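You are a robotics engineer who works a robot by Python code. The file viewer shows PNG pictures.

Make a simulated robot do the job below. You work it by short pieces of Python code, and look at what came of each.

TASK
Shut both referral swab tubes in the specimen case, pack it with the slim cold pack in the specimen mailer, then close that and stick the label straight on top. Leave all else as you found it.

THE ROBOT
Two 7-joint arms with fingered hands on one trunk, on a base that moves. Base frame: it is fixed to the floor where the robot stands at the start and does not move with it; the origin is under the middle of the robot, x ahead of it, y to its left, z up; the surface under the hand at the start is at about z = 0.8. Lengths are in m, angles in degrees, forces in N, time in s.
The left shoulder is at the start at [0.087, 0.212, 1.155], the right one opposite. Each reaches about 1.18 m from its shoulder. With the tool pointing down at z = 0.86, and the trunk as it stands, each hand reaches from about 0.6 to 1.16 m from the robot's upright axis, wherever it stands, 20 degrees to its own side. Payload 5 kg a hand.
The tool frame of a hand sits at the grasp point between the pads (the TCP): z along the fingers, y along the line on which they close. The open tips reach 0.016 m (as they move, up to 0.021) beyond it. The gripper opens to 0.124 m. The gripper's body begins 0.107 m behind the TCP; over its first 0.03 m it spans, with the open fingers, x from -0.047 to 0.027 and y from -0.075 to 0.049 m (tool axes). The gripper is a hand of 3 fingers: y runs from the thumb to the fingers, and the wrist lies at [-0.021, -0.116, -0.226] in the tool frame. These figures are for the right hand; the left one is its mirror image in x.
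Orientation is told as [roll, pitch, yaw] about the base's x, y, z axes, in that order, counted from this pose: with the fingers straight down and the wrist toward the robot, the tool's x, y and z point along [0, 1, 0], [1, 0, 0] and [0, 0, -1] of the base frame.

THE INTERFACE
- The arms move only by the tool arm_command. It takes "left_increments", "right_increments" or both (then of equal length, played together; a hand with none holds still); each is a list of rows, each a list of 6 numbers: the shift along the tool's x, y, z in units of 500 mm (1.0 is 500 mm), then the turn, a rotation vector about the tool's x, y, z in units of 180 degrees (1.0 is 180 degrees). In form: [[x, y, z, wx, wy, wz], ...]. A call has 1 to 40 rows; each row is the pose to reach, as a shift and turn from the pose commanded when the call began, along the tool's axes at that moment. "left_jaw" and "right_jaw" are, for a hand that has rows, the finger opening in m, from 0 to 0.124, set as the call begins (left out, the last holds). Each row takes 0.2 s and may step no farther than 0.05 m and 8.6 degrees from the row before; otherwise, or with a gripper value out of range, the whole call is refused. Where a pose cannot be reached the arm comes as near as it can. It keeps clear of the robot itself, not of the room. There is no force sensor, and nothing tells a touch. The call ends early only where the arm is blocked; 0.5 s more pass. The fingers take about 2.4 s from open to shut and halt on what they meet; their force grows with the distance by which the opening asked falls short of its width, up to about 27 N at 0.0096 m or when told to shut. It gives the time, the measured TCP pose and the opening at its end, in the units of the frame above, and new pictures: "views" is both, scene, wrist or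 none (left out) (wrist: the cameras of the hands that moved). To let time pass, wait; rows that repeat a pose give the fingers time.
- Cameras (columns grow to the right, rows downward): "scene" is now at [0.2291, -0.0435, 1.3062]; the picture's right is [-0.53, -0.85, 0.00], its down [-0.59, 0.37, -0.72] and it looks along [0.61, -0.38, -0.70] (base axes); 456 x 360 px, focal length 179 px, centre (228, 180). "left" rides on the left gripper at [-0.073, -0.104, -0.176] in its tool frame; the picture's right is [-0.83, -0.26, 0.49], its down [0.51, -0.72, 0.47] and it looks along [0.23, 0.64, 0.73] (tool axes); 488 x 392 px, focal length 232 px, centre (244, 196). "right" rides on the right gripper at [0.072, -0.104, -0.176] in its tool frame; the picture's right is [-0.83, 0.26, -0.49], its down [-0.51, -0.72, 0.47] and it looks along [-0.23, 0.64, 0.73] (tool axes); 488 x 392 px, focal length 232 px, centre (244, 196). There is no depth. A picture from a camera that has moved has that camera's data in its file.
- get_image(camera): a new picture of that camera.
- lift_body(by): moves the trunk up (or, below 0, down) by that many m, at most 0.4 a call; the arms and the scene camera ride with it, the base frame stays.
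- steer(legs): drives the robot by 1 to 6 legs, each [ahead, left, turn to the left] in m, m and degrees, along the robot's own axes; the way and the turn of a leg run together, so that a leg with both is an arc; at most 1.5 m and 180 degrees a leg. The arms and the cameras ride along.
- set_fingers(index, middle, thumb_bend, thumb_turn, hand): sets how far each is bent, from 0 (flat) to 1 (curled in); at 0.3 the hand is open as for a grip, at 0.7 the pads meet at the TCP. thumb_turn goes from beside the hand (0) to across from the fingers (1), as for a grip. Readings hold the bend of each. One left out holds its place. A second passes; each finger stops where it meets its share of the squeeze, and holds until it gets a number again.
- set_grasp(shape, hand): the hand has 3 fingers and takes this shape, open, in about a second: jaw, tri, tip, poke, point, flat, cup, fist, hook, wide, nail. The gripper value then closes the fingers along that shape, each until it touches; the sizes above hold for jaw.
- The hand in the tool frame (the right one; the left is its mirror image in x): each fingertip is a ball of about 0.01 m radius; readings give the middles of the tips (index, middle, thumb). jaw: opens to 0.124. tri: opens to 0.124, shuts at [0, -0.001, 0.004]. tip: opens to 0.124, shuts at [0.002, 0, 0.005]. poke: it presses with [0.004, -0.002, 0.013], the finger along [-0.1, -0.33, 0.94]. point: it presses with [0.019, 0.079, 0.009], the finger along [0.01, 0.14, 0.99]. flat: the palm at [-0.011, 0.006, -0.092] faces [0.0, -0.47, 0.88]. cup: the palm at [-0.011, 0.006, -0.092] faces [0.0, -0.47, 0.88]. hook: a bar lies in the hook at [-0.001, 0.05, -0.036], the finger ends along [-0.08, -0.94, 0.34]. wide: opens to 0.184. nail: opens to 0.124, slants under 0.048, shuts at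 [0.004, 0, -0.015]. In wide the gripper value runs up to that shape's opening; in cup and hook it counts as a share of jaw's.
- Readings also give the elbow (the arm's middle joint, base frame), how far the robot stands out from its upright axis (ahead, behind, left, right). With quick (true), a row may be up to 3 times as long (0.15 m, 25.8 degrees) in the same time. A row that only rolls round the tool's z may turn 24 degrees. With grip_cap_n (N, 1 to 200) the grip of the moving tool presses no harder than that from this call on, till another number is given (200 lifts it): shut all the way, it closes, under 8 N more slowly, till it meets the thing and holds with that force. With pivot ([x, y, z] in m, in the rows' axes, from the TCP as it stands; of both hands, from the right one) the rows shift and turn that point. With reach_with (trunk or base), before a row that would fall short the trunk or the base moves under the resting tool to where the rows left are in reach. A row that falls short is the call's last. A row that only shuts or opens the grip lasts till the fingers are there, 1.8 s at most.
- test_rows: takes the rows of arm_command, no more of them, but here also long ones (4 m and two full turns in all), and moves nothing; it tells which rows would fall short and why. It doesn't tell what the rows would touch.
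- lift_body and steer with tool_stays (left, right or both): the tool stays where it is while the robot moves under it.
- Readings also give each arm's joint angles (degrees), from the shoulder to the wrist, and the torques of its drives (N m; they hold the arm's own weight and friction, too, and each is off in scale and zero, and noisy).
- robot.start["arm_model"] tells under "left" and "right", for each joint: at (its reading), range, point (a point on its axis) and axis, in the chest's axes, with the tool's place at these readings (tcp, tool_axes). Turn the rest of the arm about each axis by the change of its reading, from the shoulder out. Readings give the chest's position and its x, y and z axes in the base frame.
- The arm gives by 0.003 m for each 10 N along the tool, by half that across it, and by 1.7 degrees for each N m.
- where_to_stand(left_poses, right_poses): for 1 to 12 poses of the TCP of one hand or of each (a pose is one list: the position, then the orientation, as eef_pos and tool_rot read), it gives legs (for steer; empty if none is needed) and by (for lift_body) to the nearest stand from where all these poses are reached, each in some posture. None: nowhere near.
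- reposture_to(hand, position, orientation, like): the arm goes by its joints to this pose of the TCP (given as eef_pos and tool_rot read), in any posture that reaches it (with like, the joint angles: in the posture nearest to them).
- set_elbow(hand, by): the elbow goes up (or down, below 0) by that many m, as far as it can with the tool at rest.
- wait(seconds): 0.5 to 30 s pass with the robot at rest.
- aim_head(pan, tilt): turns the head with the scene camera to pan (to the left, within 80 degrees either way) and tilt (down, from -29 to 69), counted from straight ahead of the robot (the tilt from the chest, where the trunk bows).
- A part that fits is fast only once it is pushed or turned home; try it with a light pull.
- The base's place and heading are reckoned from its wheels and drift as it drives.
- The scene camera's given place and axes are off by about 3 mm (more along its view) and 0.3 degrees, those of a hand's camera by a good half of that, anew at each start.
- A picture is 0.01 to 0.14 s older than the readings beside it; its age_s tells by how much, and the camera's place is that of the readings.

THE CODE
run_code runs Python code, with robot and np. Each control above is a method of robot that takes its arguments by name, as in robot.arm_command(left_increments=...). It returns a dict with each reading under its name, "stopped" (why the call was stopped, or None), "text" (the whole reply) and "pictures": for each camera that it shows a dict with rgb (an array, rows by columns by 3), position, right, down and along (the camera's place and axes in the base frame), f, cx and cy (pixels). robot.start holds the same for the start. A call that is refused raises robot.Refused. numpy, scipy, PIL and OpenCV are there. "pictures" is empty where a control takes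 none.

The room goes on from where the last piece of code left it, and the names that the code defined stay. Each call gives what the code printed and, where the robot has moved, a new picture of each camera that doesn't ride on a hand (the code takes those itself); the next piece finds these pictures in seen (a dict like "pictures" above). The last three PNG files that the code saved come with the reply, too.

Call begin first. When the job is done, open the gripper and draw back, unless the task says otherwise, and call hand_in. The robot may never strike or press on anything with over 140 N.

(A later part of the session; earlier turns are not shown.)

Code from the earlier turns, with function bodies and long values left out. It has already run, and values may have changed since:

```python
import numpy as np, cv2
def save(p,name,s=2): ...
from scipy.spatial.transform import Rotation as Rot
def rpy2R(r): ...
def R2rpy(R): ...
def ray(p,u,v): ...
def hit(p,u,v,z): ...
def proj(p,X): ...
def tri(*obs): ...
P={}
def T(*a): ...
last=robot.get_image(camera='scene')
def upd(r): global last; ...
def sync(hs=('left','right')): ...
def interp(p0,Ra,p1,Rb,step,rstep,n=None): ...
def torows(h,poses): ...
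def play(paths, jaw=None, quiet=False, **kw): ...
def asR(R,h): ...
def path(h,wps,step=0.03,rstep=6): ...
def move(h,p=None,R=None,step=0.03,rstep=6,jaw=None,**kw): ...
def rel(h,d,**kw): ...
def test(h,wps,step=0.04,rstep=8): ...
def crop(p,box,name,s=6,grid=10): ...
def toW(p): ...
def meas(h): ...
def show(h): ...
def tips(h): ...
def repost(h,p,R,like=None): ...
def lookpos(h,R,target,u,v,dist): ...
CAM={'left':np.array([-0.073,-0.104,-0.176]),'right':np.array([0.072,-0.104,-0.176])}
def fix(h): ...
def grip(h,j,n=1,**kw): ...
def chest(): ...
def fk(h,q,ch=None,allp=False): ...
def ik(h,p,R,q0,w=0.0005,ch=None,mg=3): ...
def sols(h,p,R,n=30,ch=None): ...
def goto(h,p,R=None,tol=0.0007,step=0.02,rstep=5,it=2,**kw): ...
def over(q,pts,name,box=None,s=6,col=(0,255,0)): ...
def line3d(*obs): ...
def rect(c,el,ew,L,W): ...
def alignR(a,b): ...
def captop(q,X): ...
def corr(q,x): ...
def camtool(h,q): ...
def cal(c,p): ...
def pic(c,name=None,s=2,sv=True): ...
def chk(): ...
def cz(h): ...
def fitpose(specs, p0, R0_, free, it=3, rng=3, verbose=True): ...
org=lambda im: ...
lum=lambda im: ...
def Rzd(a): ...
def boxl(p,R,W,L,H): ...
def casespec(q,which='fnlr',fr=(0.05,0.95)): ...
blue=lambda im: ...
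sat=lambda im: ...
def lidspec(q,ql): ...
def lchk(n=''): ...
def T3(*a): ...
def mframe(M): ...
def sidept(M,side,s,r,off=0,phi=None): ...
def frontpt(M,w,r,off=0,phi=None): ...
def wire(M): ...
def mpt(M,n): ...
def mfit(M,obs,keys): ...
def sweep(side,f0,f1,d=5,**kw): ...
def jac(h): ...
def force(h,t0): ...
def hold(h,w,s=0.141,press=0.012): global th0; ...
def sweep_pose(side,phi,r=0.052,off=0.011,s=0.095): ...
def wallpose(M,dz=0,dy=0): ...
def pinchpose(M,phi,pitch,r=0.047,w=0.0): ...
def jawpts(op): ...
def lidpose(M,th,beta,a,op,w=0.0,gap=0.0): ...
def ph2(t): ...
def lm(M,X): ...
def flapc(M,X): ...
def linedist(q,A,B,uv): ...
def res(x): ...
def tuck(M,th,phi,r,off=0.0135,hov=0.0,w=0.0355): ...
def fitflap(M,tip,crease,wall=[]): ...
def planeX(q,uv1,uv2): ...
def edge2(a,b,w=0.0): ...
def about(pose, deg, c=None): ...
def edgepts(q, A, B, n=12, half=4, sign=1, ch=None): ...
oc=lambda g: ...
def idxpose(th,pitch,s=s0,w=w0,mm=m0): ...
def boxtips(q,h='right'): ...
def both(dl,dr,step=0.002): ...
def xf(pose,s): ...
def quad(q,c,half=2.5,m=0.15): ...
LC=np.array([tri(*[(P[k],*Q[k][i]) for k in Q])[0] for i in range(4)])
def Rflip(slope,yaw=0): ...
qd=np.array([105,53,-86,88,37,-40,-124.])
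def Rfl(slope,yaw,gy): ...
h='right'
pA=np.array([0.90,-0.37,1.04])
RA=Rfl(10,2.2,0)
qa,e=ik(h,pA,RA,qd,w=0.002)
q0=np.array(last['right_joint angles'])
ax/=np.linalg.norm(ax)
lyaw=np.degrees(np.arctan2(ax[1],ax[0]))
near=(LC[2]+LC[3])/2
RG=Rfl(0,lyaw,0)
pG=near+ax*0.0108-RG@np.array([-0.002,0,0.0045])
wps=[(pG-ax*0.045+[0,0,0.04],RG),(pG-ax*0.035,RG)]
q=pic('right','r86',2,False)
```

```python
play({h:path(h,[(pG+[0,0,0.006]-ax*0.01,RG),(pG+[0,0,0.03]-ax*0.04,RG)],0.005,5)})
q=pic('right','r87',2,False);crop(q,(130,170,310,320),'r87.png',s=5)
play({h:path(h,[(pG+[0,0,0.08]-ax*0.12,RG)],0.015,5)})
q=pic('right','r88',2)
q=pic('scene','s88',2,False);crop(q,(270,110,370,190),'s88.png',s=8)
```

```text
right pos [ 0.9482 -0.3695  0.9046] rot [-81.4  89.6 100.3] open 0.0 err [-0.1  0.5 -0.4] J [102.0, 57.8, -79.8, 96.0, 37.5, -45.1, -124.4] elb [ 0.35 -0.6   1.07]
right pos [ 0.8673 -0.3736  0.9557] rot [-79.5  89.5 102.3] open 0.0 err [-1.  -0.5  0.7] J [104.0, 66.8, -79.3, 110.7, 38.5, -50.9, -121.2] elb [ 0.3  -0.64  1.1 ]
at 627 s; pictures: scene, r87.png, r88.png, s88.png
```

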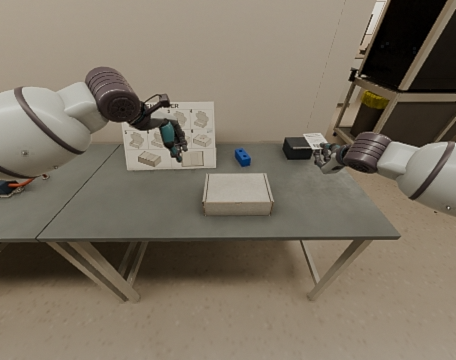

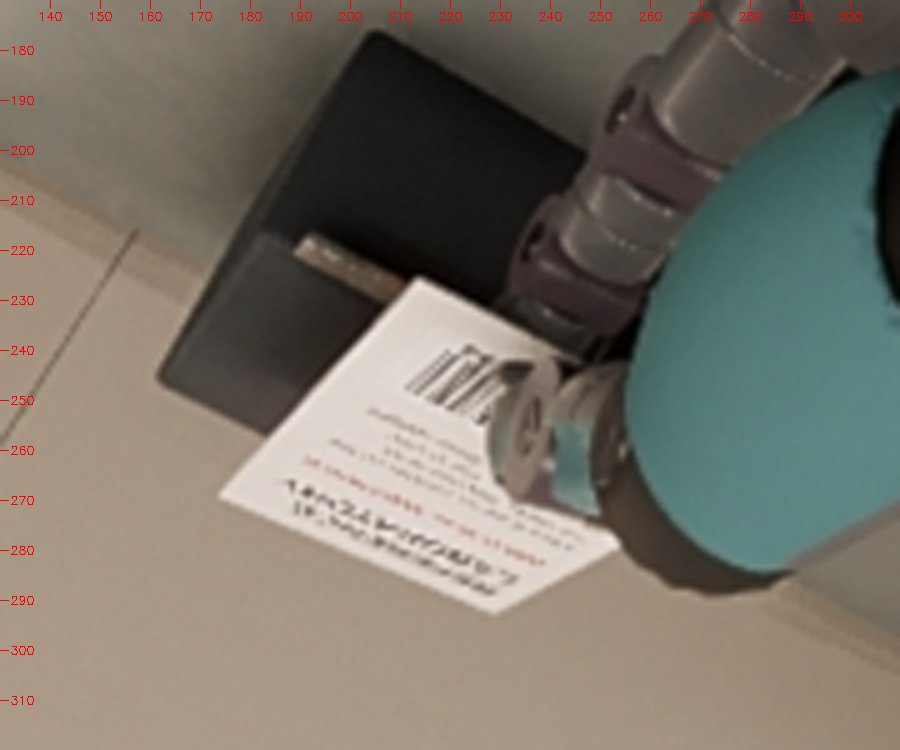

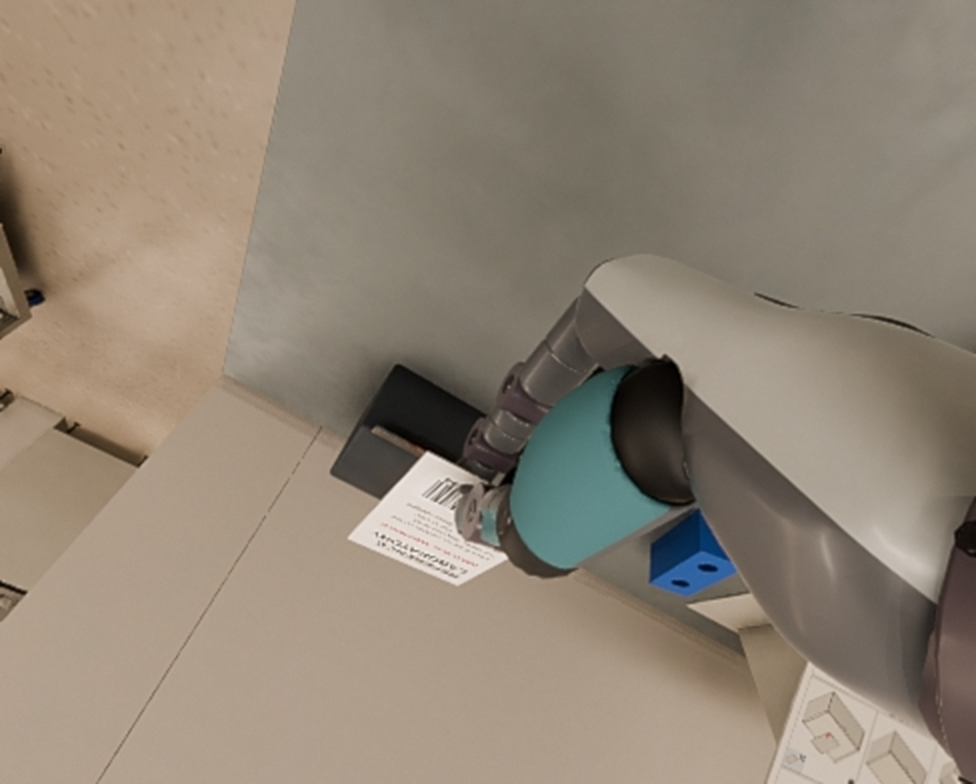

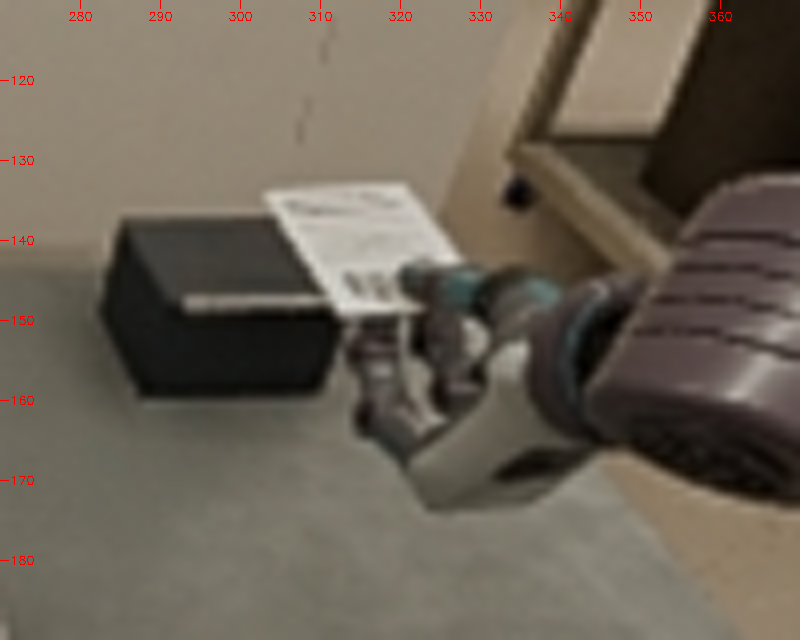

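```python
wps=[([0.76,-0.2,0.975],Rfl(10,0,0)),([0.68,-0.037,0.965],Rfl(20,0,0))]
print(test(h,wps+[([0.68,-0.037,0.905],Rfl(20,0,0))])['text'][:300])
upd(robot.set_grasp(shape='poke',hand='left'))
play({h:path(h,wps,0.02,4)})
fix(h);fix('left')
RLp=rpy2R([-25,10,0])
goto('left',[0.78,0.10,0.985],RLp,step=0.02)
q=pic('right','r89',2);q=pic('left','l89',2)
q=pic('scene','s89',2,False);crop(q,(180,130,300,230),'s89.png',s=8)
```

```text
every row is in reach
right fingertips at the last pose, as now bent (base frame): [[0.638, -0.254, 0.902], [0.644, -0.231, 0.901], [0.643, -0.248, 0.917]]
every row is in reach
right fingertips at the last pose, as now bent (base frame): [[0.638, -0.254, 0.902], [0.644, -0.231, 0.901], [0.643, -0.248, 0.917]]
right pos [ 0.6823 -0.0374  0.9673] rot [ -0.7  69.9 179. ] open 0.0 err [ 2.3 -0.4  2.3] J [110.2, 34.5, -79.2, 128.0, 51.5, -98.8, -92.7] elb [ 0.49 -0.45  1.09]
left pos [0.7799 0.0993 0.9862] rot [-24.7  10.1  -0.1] open 0.0002 err [-0.1 -0.7  1.2] J [103.7, 46.4, -61.6, 105.3, 70.4, -74.1, 64.4] elb [0.42 0.54 1.07]
at 636 s; pictures: scene, r89.png, l89.png, s89.png
```

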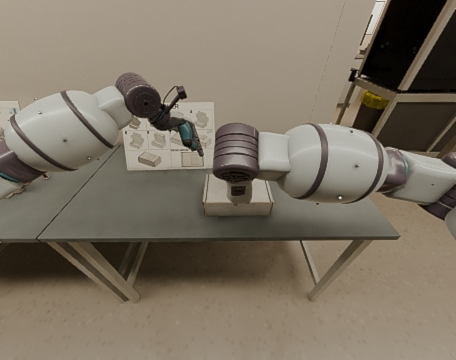

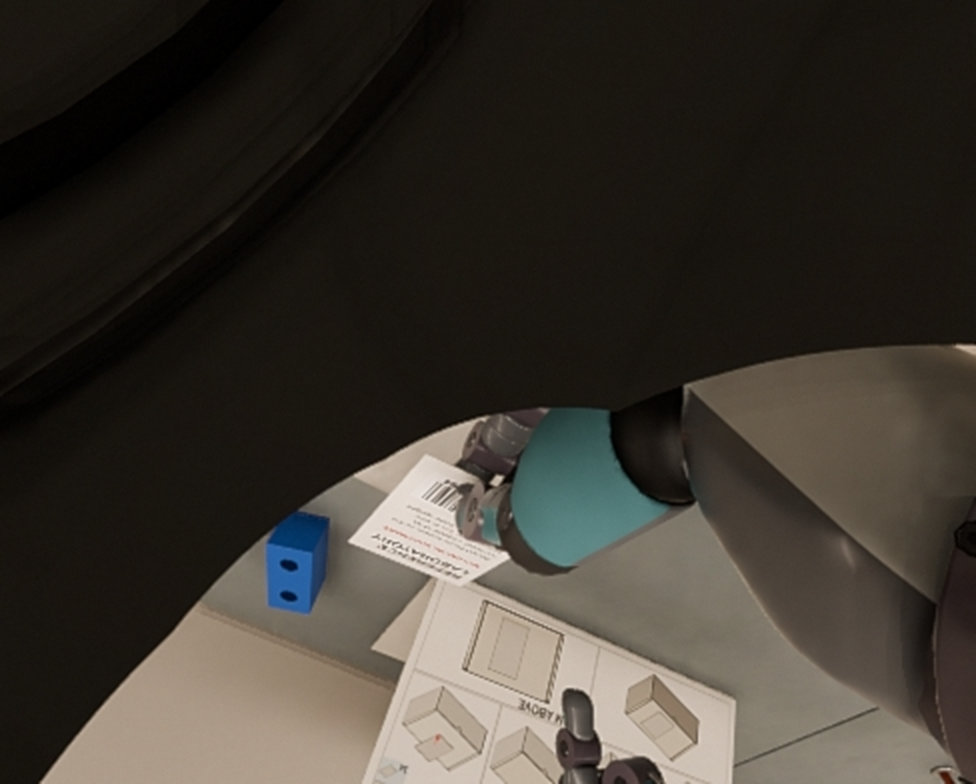

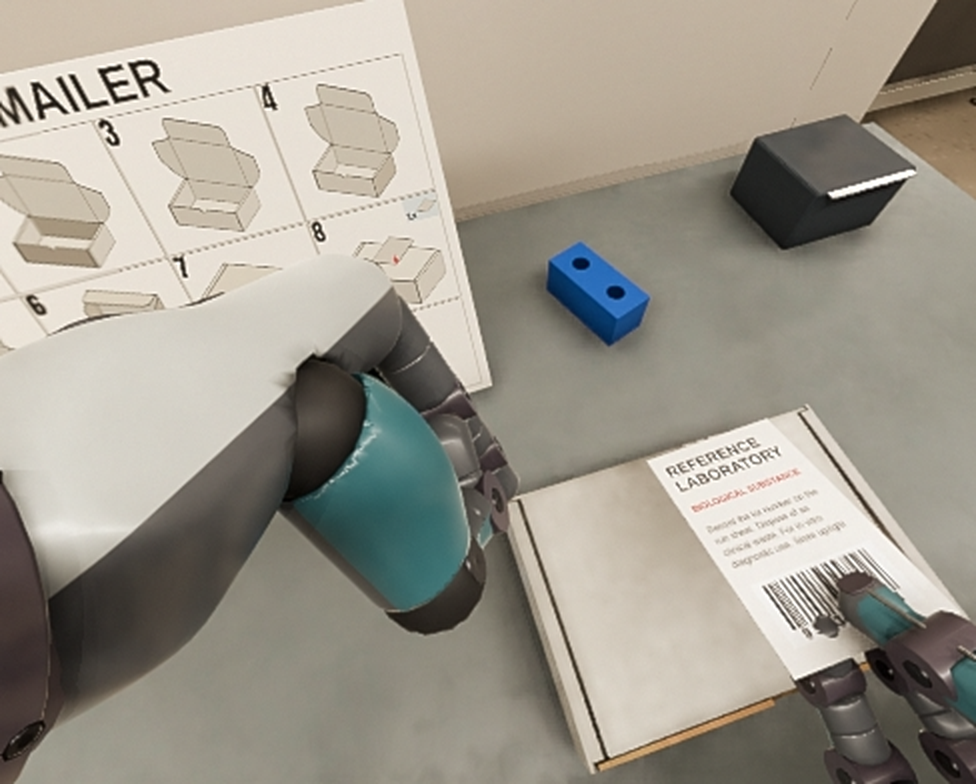

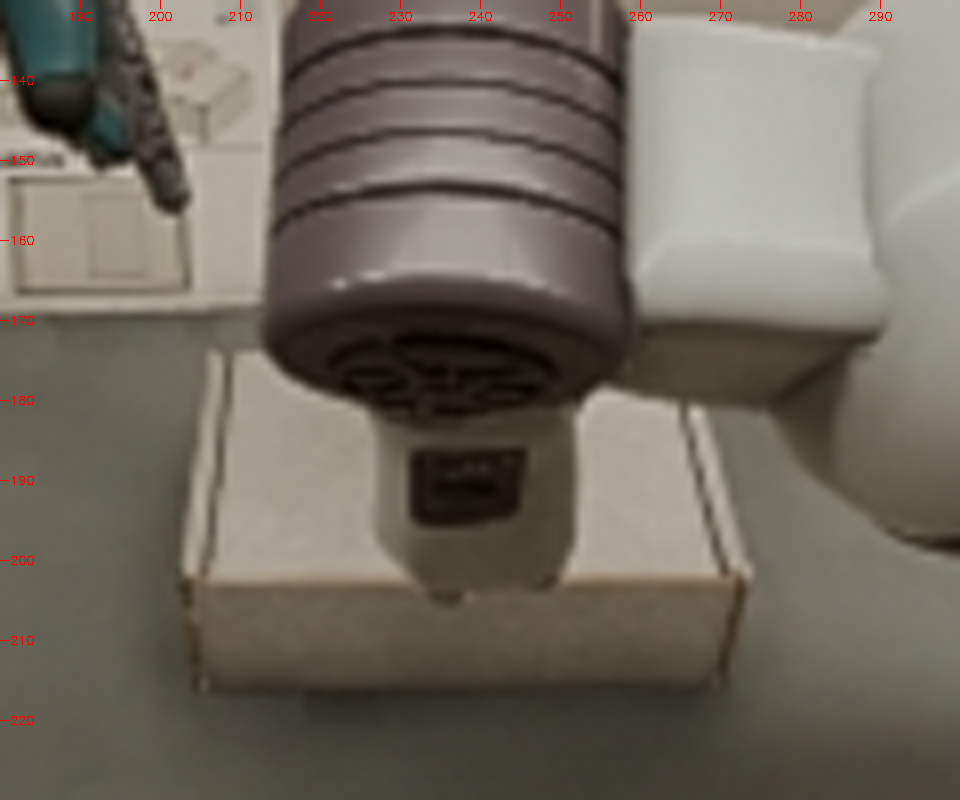

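```python
crop(P['r89'],(220,290,300,365),'a.png',s=11)
crop(P['r64'],(160,25,250,115),'b.png',s=10)
crop(P['l63'],(135,85,225,155),'c.png',s=10)
```

```text
at 636 s; pictures: a.png, b.png, c.png
```

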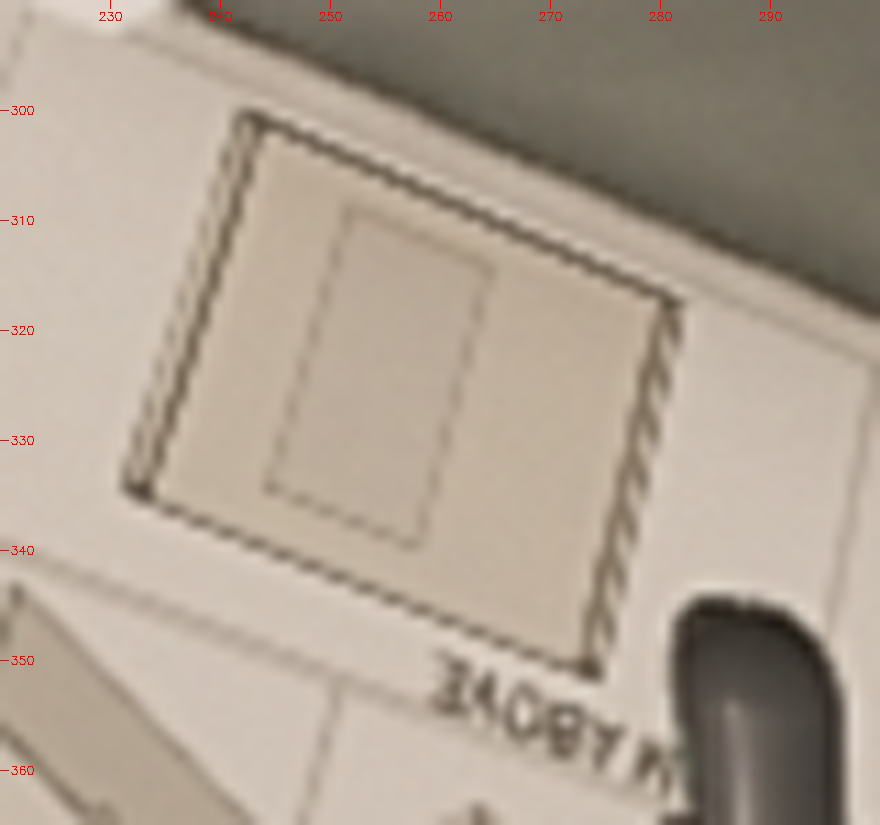

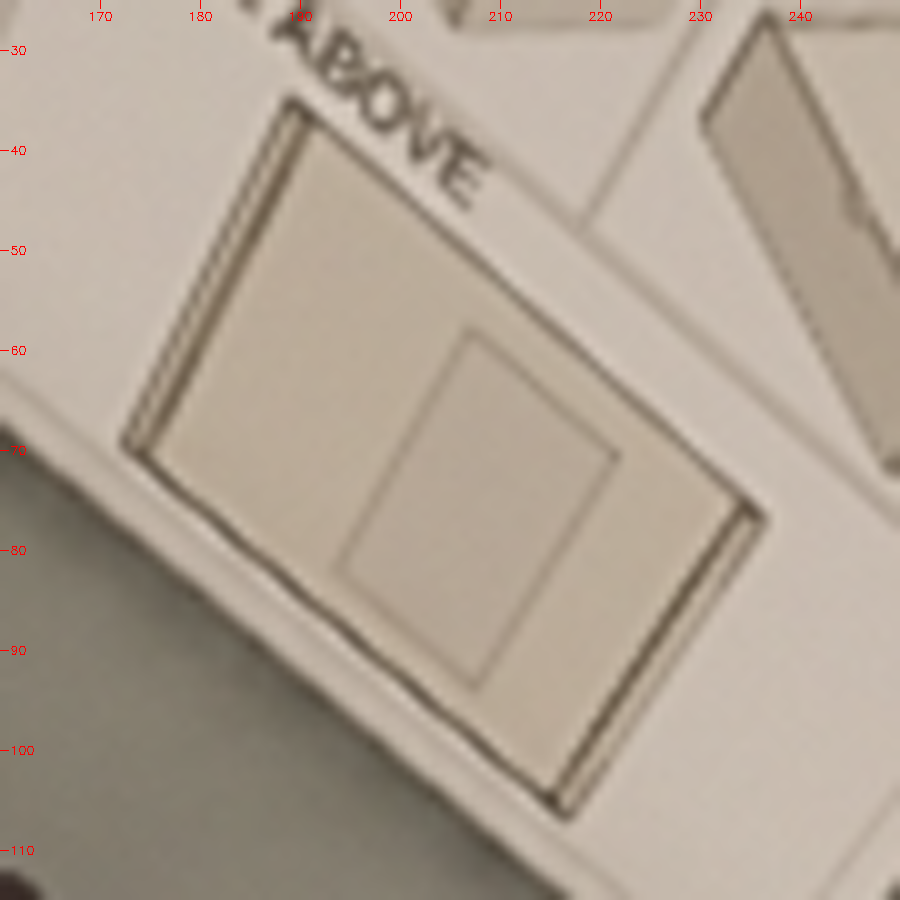

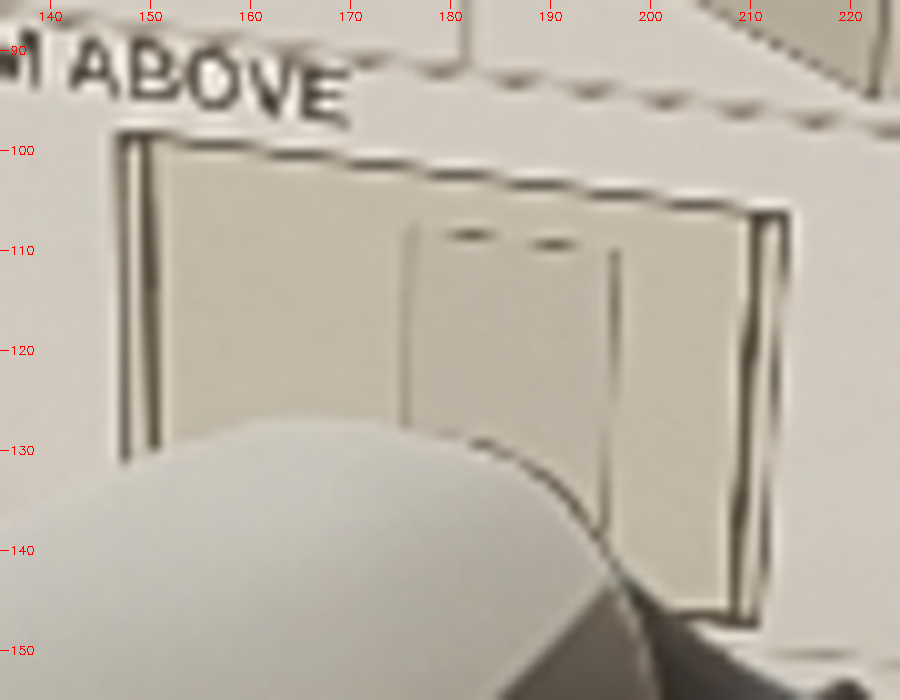

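```python
dst=np.float32([[0.0785,0.118],[0.0785,-0.118],[-0.0785,-0.118],[-0.0785,0.118]])
for src,lab in [([(189,34.5),(236.7,77),(216.5,107),(172,69.3)],[(206.7,57.5),(222,70.5),(207.5,94.3),(193.5,82)]),
                ([(274.5,351.5),(231,334.3),(241.5,299.8),(282,317.3)],[(258,340),(244,334.2),(251.6,308.6),(264.8,314.4)])]:
    H=cv2.getPerspectiveTransform(np.float32(src),dst);X=cv2.perspectiveTransform(np.float32([lab]),H)[0];print(X.round(4).tolist(),X.mean(0))
crop(P['l89'],(245,190,488,392),'a.png',s=4,grid=20)
crop(P['l81'],(290,165,488,375),'b.png',s=4,grid=20)
crop(P['r88'],(165,215,265,300),'c.png',s=9)
```

```text
[[0.05700000002980232, 0.019500000402331352], [0.05869999900460243, -0.05640000104904175], [-0.060499999672174454, -0.057500001043081284], [-0.05920000001788139, 0.017400000244379044]] [-0.001  -0.0192]
[[0.05889999866485596, 0.019899999722838402], [0.05810000002384186, -0.05660000070929527], [-0.05939999967813492, -0.054499998688697815], [-0.058800000697374344, 0.02160000056028366]] [-0.0003 -0.0174]
at 636 s; pictures: a.png, b.png, c.png
```

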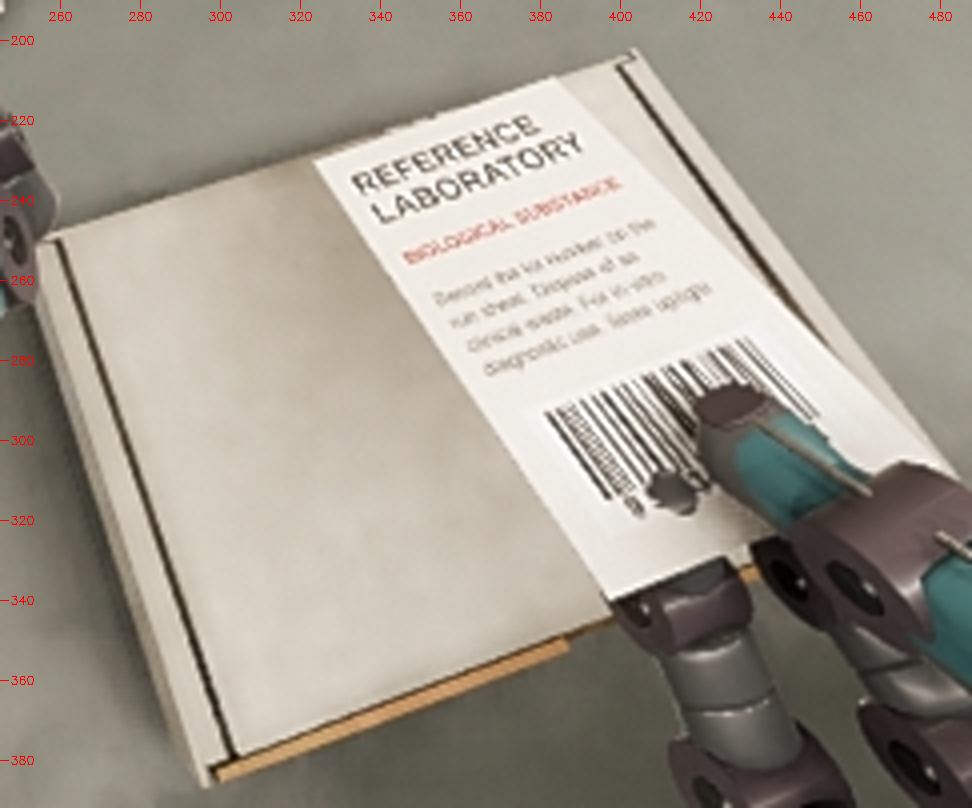

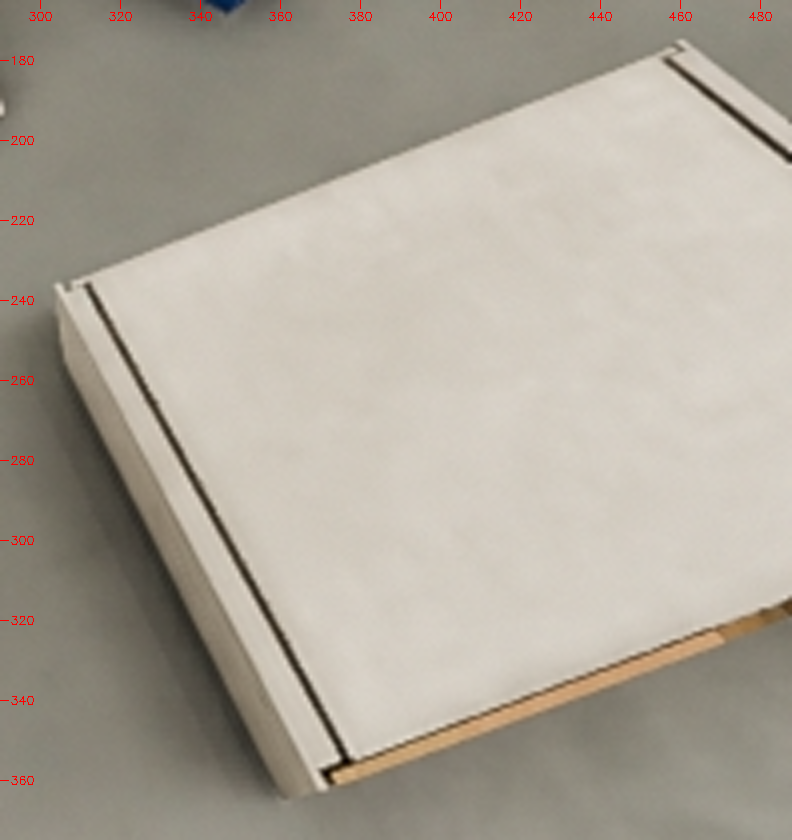

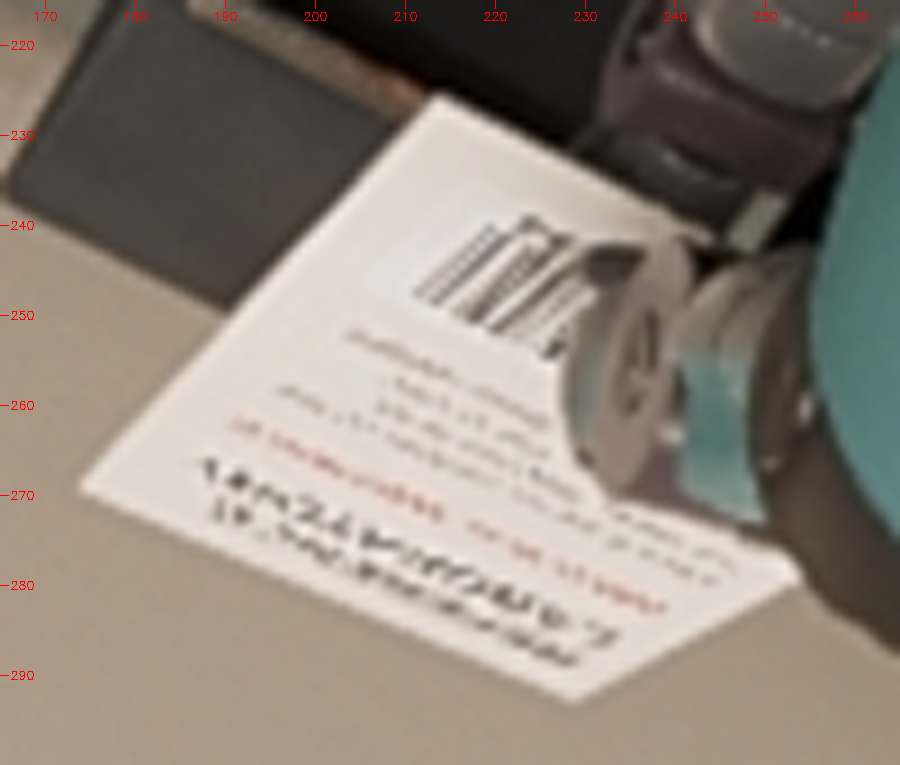

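```python
BL=T((P['l81'],303.8,236),(P['l80'],170.5,285.5))
BR=T((P['l81'],461,174.8),(P['l89'],404,201.7),(P['l80'],377,162))
FL=T((P['l81'],370.5,363),(P['l89'],296.5,387))
for z in (0.875,0.877):
    print(z)
    for k,pts in [('l81',[(303.8,236),(461,174.8),(370.5,363),(312,236.5),(376.7,355.5)]),('l89',[(404,201.7),(296.5,387),(259.5,250),(303.3,379.5)]),('l80',[(170.5,285.5),(377,162),(466,295.5),(372,167.5),(456.5,296)])]:
        print(k,[hit(P[k],*uv,z)[:2].round(4).tolist() for uv in pts])
ql,qr=P['l89'],P['r89']
Lfl=T((ql,323.3,230),(qr,229,293.2));Lfr=T((ql,384,208.7),(qr,173.5,269.2))
print(np.linalg.norm(Lfl-Lfr))
pc,Rc=camtool('right',qr);print(pc,[(Rc.T@(X-pc)).round(4) for X in (Lfl,Lfr)])
# near corners on the pinch plane
def toolhit(q,uv,yy):
    c=Rc.T@(q['position']-pc);d=Rc.T@ray(q,*uv);return c+d*(yy-c[1])/d[1]
for yy in (0,-0.002,-0.004): print(yy,toolhit(qr,(213.7,225.2),yy).round(4),toolhit(ql,(397.5,340.5),yy).round(4))
```

```text
[0.8056 0.086  0.874 ] [array([-0.8, -0.3]), array([1.3, 0.2])]
[ 0.8074 -0.1574  0.8709] [array([-0.2,  0. ]), array([-0.1,  0.1]), array([ 0.4, -0.2])]
[0.6479 0.084  0.8744] [array([0.2, 0.1]), array([-0.2, -0.1])]
0.875
l81 [[0.8043, 0.0854], [0.8053, -0.1539], [0.648, 0.0842], [0.799, 0.0752], [0.6518, 0.075]]
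l89 [[0.8062, -0.1542], [0.6479, 0.0839], [0.7997, 0.0751], [0.6518, 0.0745]]
l80 [[0.8064, 0.0867], [0.8076, -0.1537], [0.6512, -0.1547], [0.8054, -0.1454], [0.656, -0.1457]]
0.877
l81 [[0.8033, 0.0857], [0.8044, -0.1521], [0.648, 0.0846], [0.7981, 0.0756], [0.6518, 0.0754]]
l89 [[0.8056, -0.1526], [0.6483, 0.084], [0.7991, 0.0753], [0.6522, 0.0747]]
l80 [[0.8065, 0.0861], [0.8078, -0.1522], [0.6527, -0.1531], [0.8055, -0.1439], [0.6575, -0.1442]]
[0.7814 0.006  0.9428] [array([ 0.3, -0.8]), array([ 0.7, -0.4])]
[ 0.7834 -0.0696  0.9452] [array([ 0.1, -0.1]), array([ 0.1, -0.1])]
0.0756717218811787
[ 0.6831 -0.0362  0.9681] [array([-0.0423, -0.0097,  0.1011]), array([ 0.0333, -0.0131,  0.1021])]
0 [ 0.0335  0.     -0.0047] [-0.0414  0.     -0.0124]
-0.002 [ 0.0342 -0.002  -0.0081] [-0.0424 -0.002  -0.0128]
-0.004 [ 0.0349 -0.004  -0.0114] [-0.0433 -0.004  -0.0132]
at 636 s; pictures: none, as the robot has not moved
```

```python
BC=np.array([0.7277,-0.0343,0.876]);BY=0.4;RB=Rzd(BY)
TC=BC+RB@[0,-0.018,0]
TG=[TC+RB@[a,b,0] for a,b in [(0.0575,0.0385),(0.0575,-0.0385),(-0.0575,-0.0385),(-0.0575,0.0385)]]
fT=np.array([-0.0045,-0.0114,0.1016])
def labpose(slope,dz,dyaw=0,dxy=(0,0)):
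    R=Rzd(BY-0.6+dyaw)@Rot.from_euler('y',slope,degrees=True).as_matrix()@Rot.from_euler('x',2.4,degrees=True).as_matrix()@Rflip(0,0)
    return (TG[0]+TG[1])/2+[dxy[0],dxy[1],dz]-R@fT,R
p,R=labpose(18,0.004)
for X in ([-0.0423,-0.0097,0.1011],[0.0333,-0.0131,0.1021],[0.0345,-0.003,-0.01],[-0.0428,-0.003,-0.0125],[0.008,0.004,0.0047],[-0.0155,0.0056,0.0044]): print((p+R@X).round(4))
goto(h,p+[0,0,0.02],R,step=0.012)
goto(h,p,R,step=0.006)
q=pic('left','l90',2,False);over(q,[TG+TG[:1]],'l90.png',box=(245,190,488,392),s=4)
q=pic('right','r90',2,False);over(q,[TG+TG[:1]],'r90.png',box=(140,190,300,320),s=6)
```

```text
[ 0.7849 -0.0141  0.88  ]
[ 0.7857 -0.0897  0.88  ]
[ 0.676  -0.0901  0.905 ]
[ 0.6748 -0.0129  0.9088]
[ 0.6882 -0.0634  0.8948]
[ 0.6878 -0.0399  0.8943]
right pos [ 0.6845 -0.0577  0.9203] rot [ -7.5  71.7 172. ] open 0.0 err [-0.6 -2.1 -0.1] J [105.7, 38.2, -81.8, 129.3, 43.8, -93.6, -92.0] elb [ 0.47 -0.48  1.06]
right pos [ 0.685  -0.0558  0.9007] rot [ -7.7  72.  172. ] open 0.0 err [-0.1 -0.2  0.3] J [104.7, 38.2, -83.8, 128.7, 41.5, -91.9, -91.4] elb [ 0.46 -0.48  1.05]
at 641 s; pictures: scene, l90.png, r90.png
```

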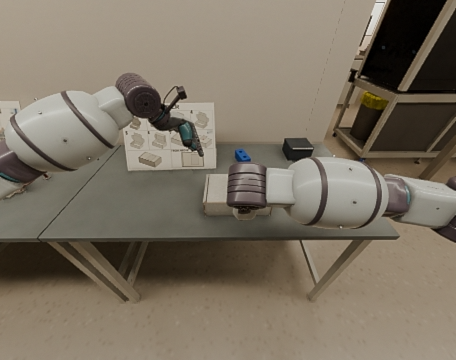

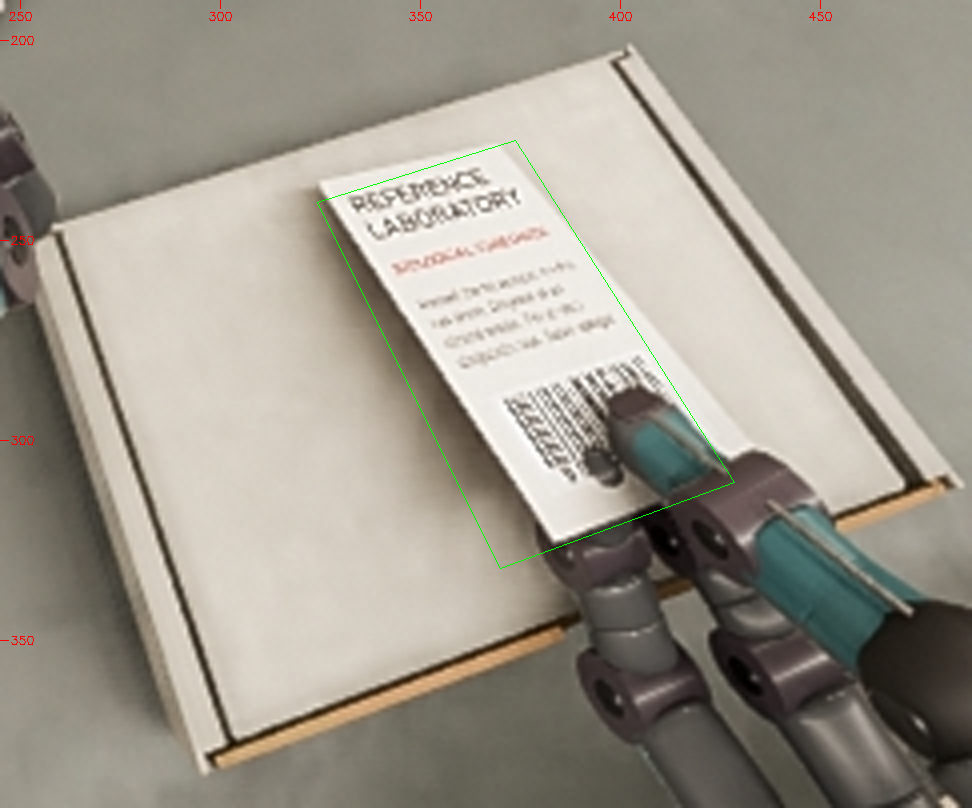

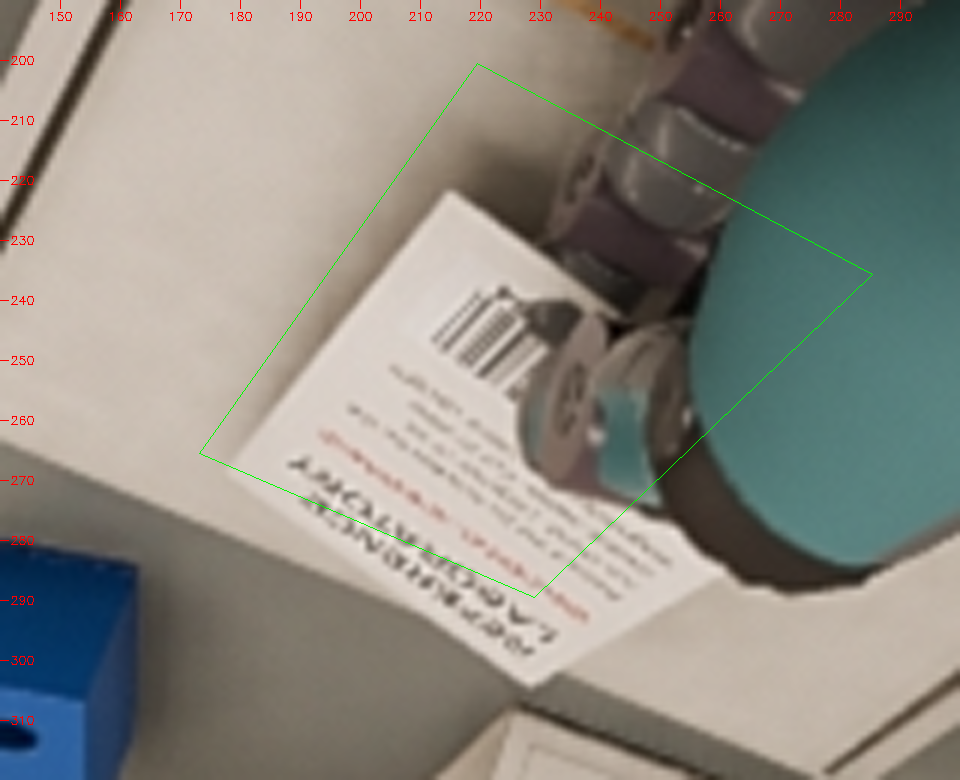

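```python
print(last['right_fingertips'],last['right_bend'])
ql,qr=P['l90'],P['r90']
crop(ql,(310,215,400,265),'a.png',s=10);crop(qr,(165,210,275,315),'b.png',s=8)
Lfl=T((ql,324.3,235),(qr,228,304.7));Lfr=T((ql,370.5,225.5),(qr,177.7,269))
print(np.linalg.norm(Lfl-Lfr))
pc,Rc=camtool('right',qr);print(pc,[(Rc.T@(X-pc)).round(4) for X in (Lfl,Lfr)])
print(pc+np.array(last['right_fingertips'])@Rc.T)
```

```text
[[0.0081, 0.0033, 0.0048], [-0.0149, 0.0002, 0.0042], [-0.0004, -0.0129, 0.0038]] [0.7, 0.72, 0.69, 1.0]
[ 0.788  -0.0104  0.8936] [array([ 0.1, -0.2]), array([ 0.3, -0.1])]
[ 0.7857 -0.0841  0.878 ] [array([-0.1,  0.1]), array([-0.2,  0.1])]
0.07537252773084877
[ 0.6833 -0.0548  0.9015] [array([-0.0455, -0.0227,  0.1021]), array([ 0.0288, -0.0103,  0.1046])]
[[ 0.6867 -0.0628  0.8965]
 [ 0.6874 -0.0399  0.9006]
 [ 0.6909 -0.055   0.9126]]
at 641 s; pictures: a.png, b.png
```

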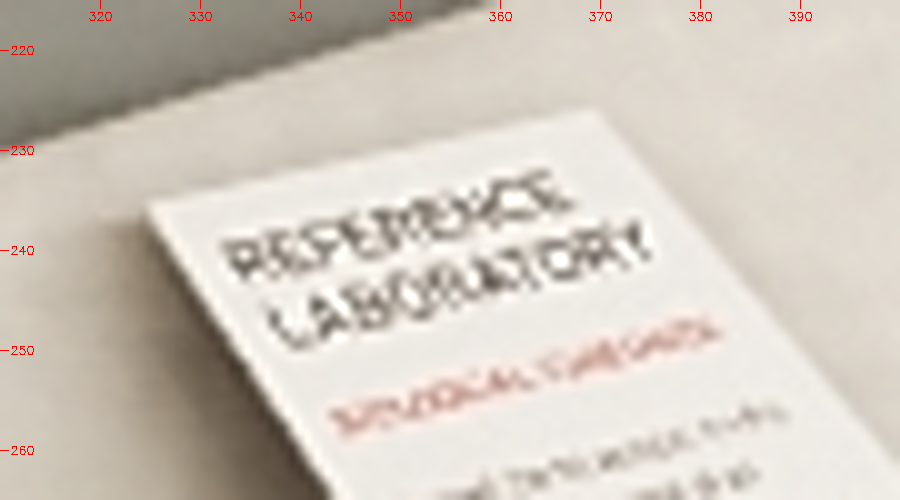

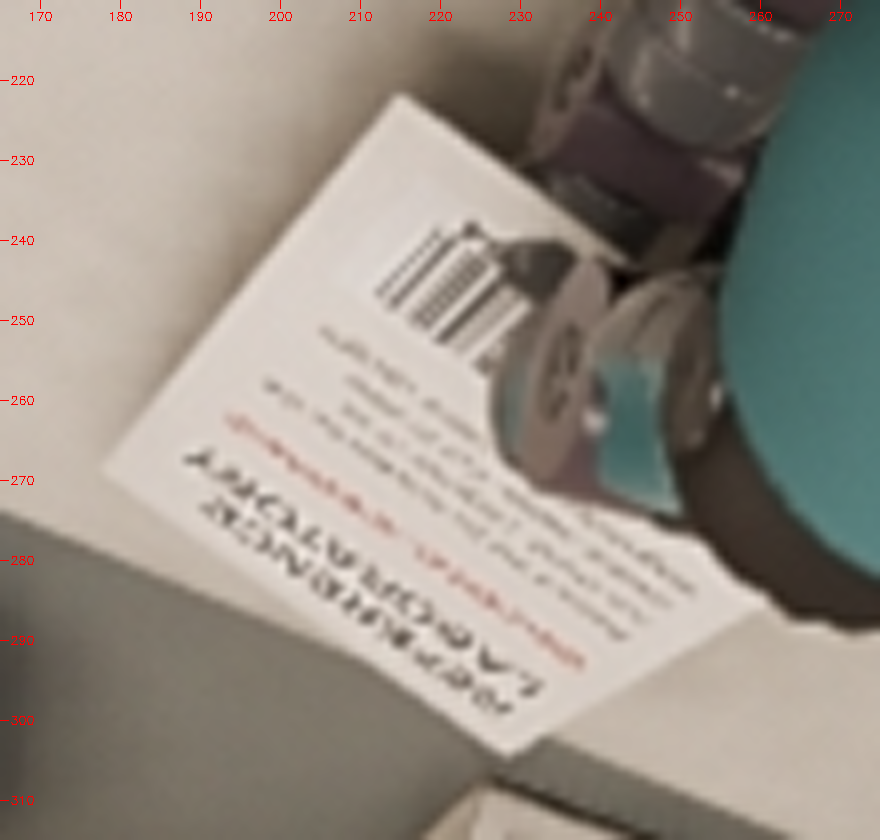

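```python
rel(h,[0,0,0.012],step=0.003)
print(last['right_fingertips'])
q=pic('left','l91',2,False);crop(q,(245,190,488,392),'l91.png',s=4,grid=20)
q=pic('right','r91',2,False);crop(q,(165,210,275,315),'r91.png',s=8)
save(q,'r91full.png',2)
```

```text
right pos [ 0.6888 -0.058   0.9059] rot [ -5.8  72.6 173.5] open 0.0 err [ 3.7 -2.4 -6.5] J [105.3, 38.2, -83.7, 128.6, 41.5, -92.6, -91.8] elb [ 0.47 -0.48  1.05]
[[0.0081, 0.0033, 0.0048], [-0.0167, 0.0039, 0.0044], [0.0002, -0.012, 0.0028]]
at 642 s; pictures: scene, l91.png, r91.png, r91full.png
```

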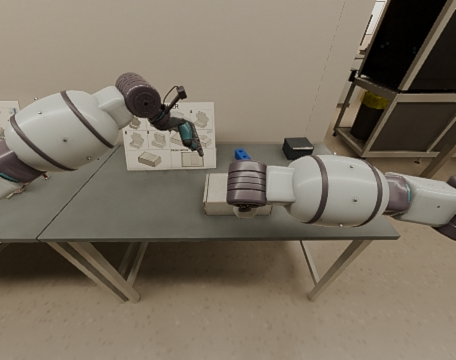

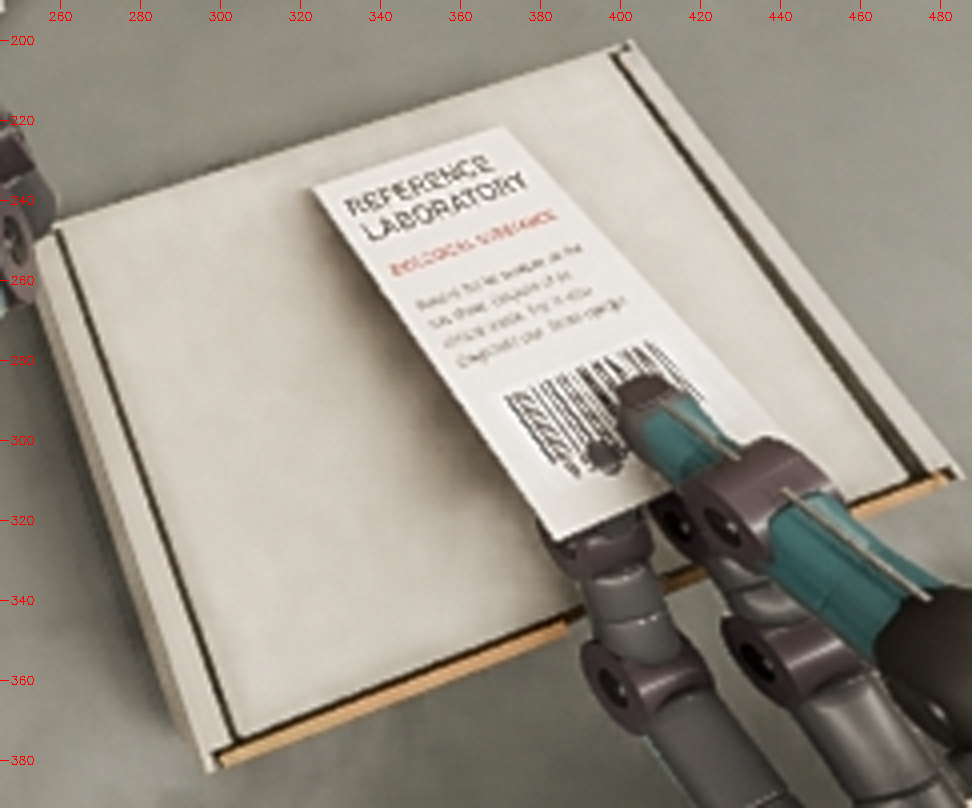

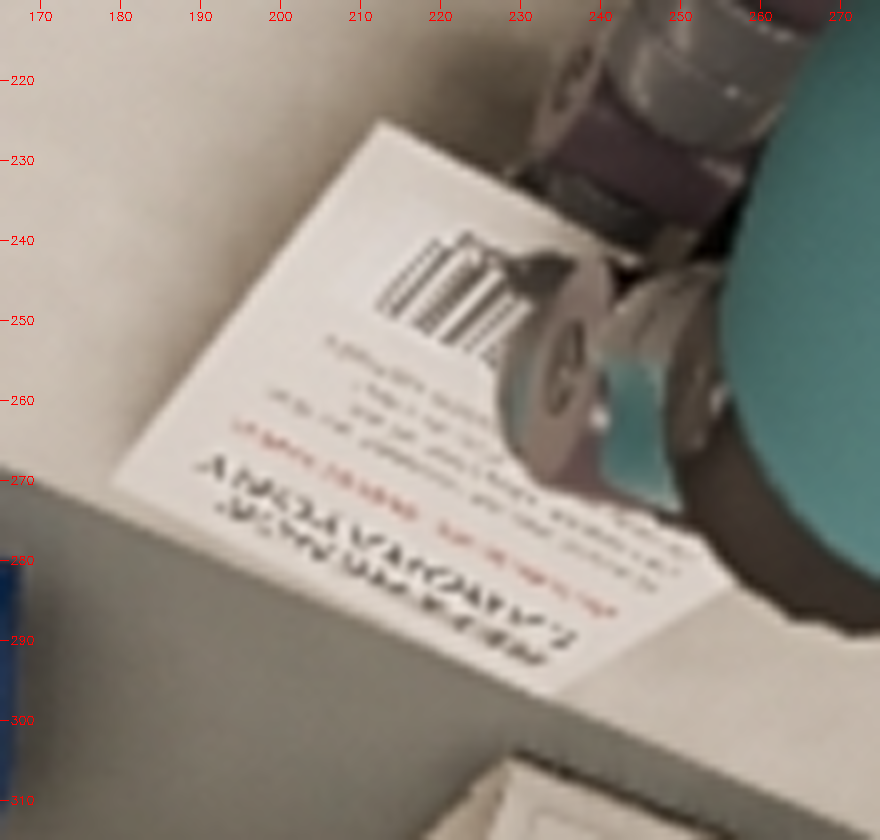

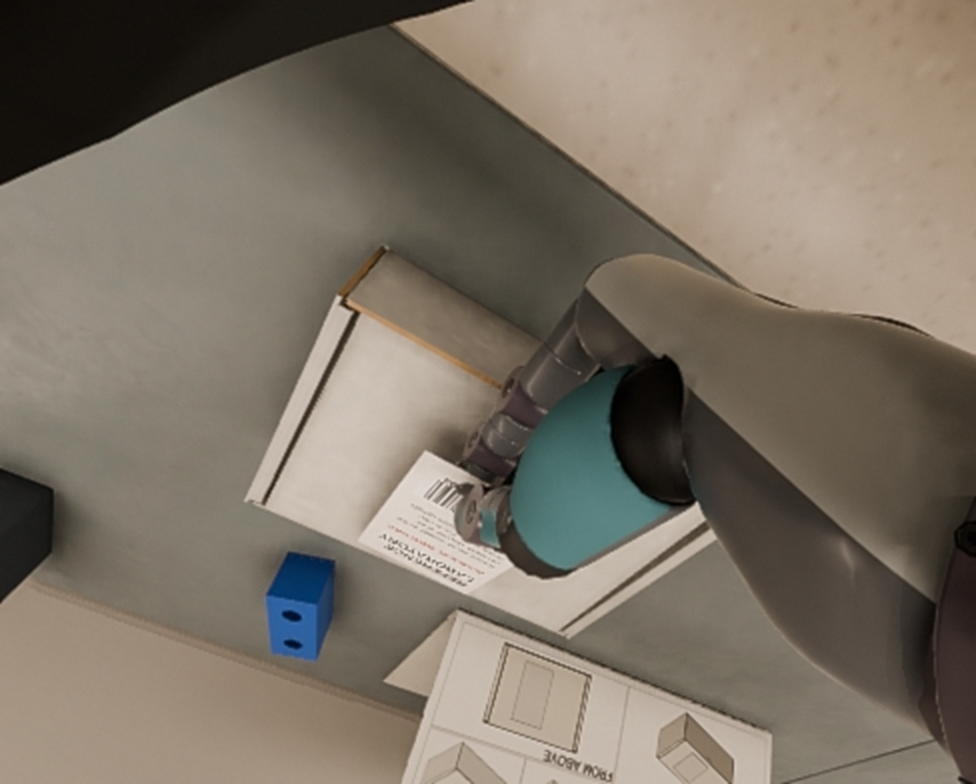

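```python
rel(h,[0,0,0.012],step=0.004,quiet=True);fix(h)
p,R=labpose(26,0.012);print(p)
goto(h,p,R,step=0.006,rstep=2)
print(last['right_fingertips'])
ql=pic('left','l92',2,False);crop(ql,(245,190,488,392),'l92.png',s=4,grid=20)
qr=pic('right','r92',2,False);crop(qr,(110,130,320,330),'r92.png',s=5,grid=20)
```

```text
[ 0.6889 -0.0556  0.9221]
right pos [ 0.6898 -0.0577  0.9216] rot [ -4.2  63.9 175.1] open 0.0 err [ 0.9 -2.1 -0.5] J [107.3, 37.5, -79.5, 125.5, 54.3, -94.2, -94.9] elb [ 0.48 -0.47  1.07]
[[0.0081, 0.0033, 0.0048], [-0.0145, 0.0038, 0.0033], [0.0002, -0.012, 0.0028]]
at 646 s; pictures: scene, l92.png, r92.png
```

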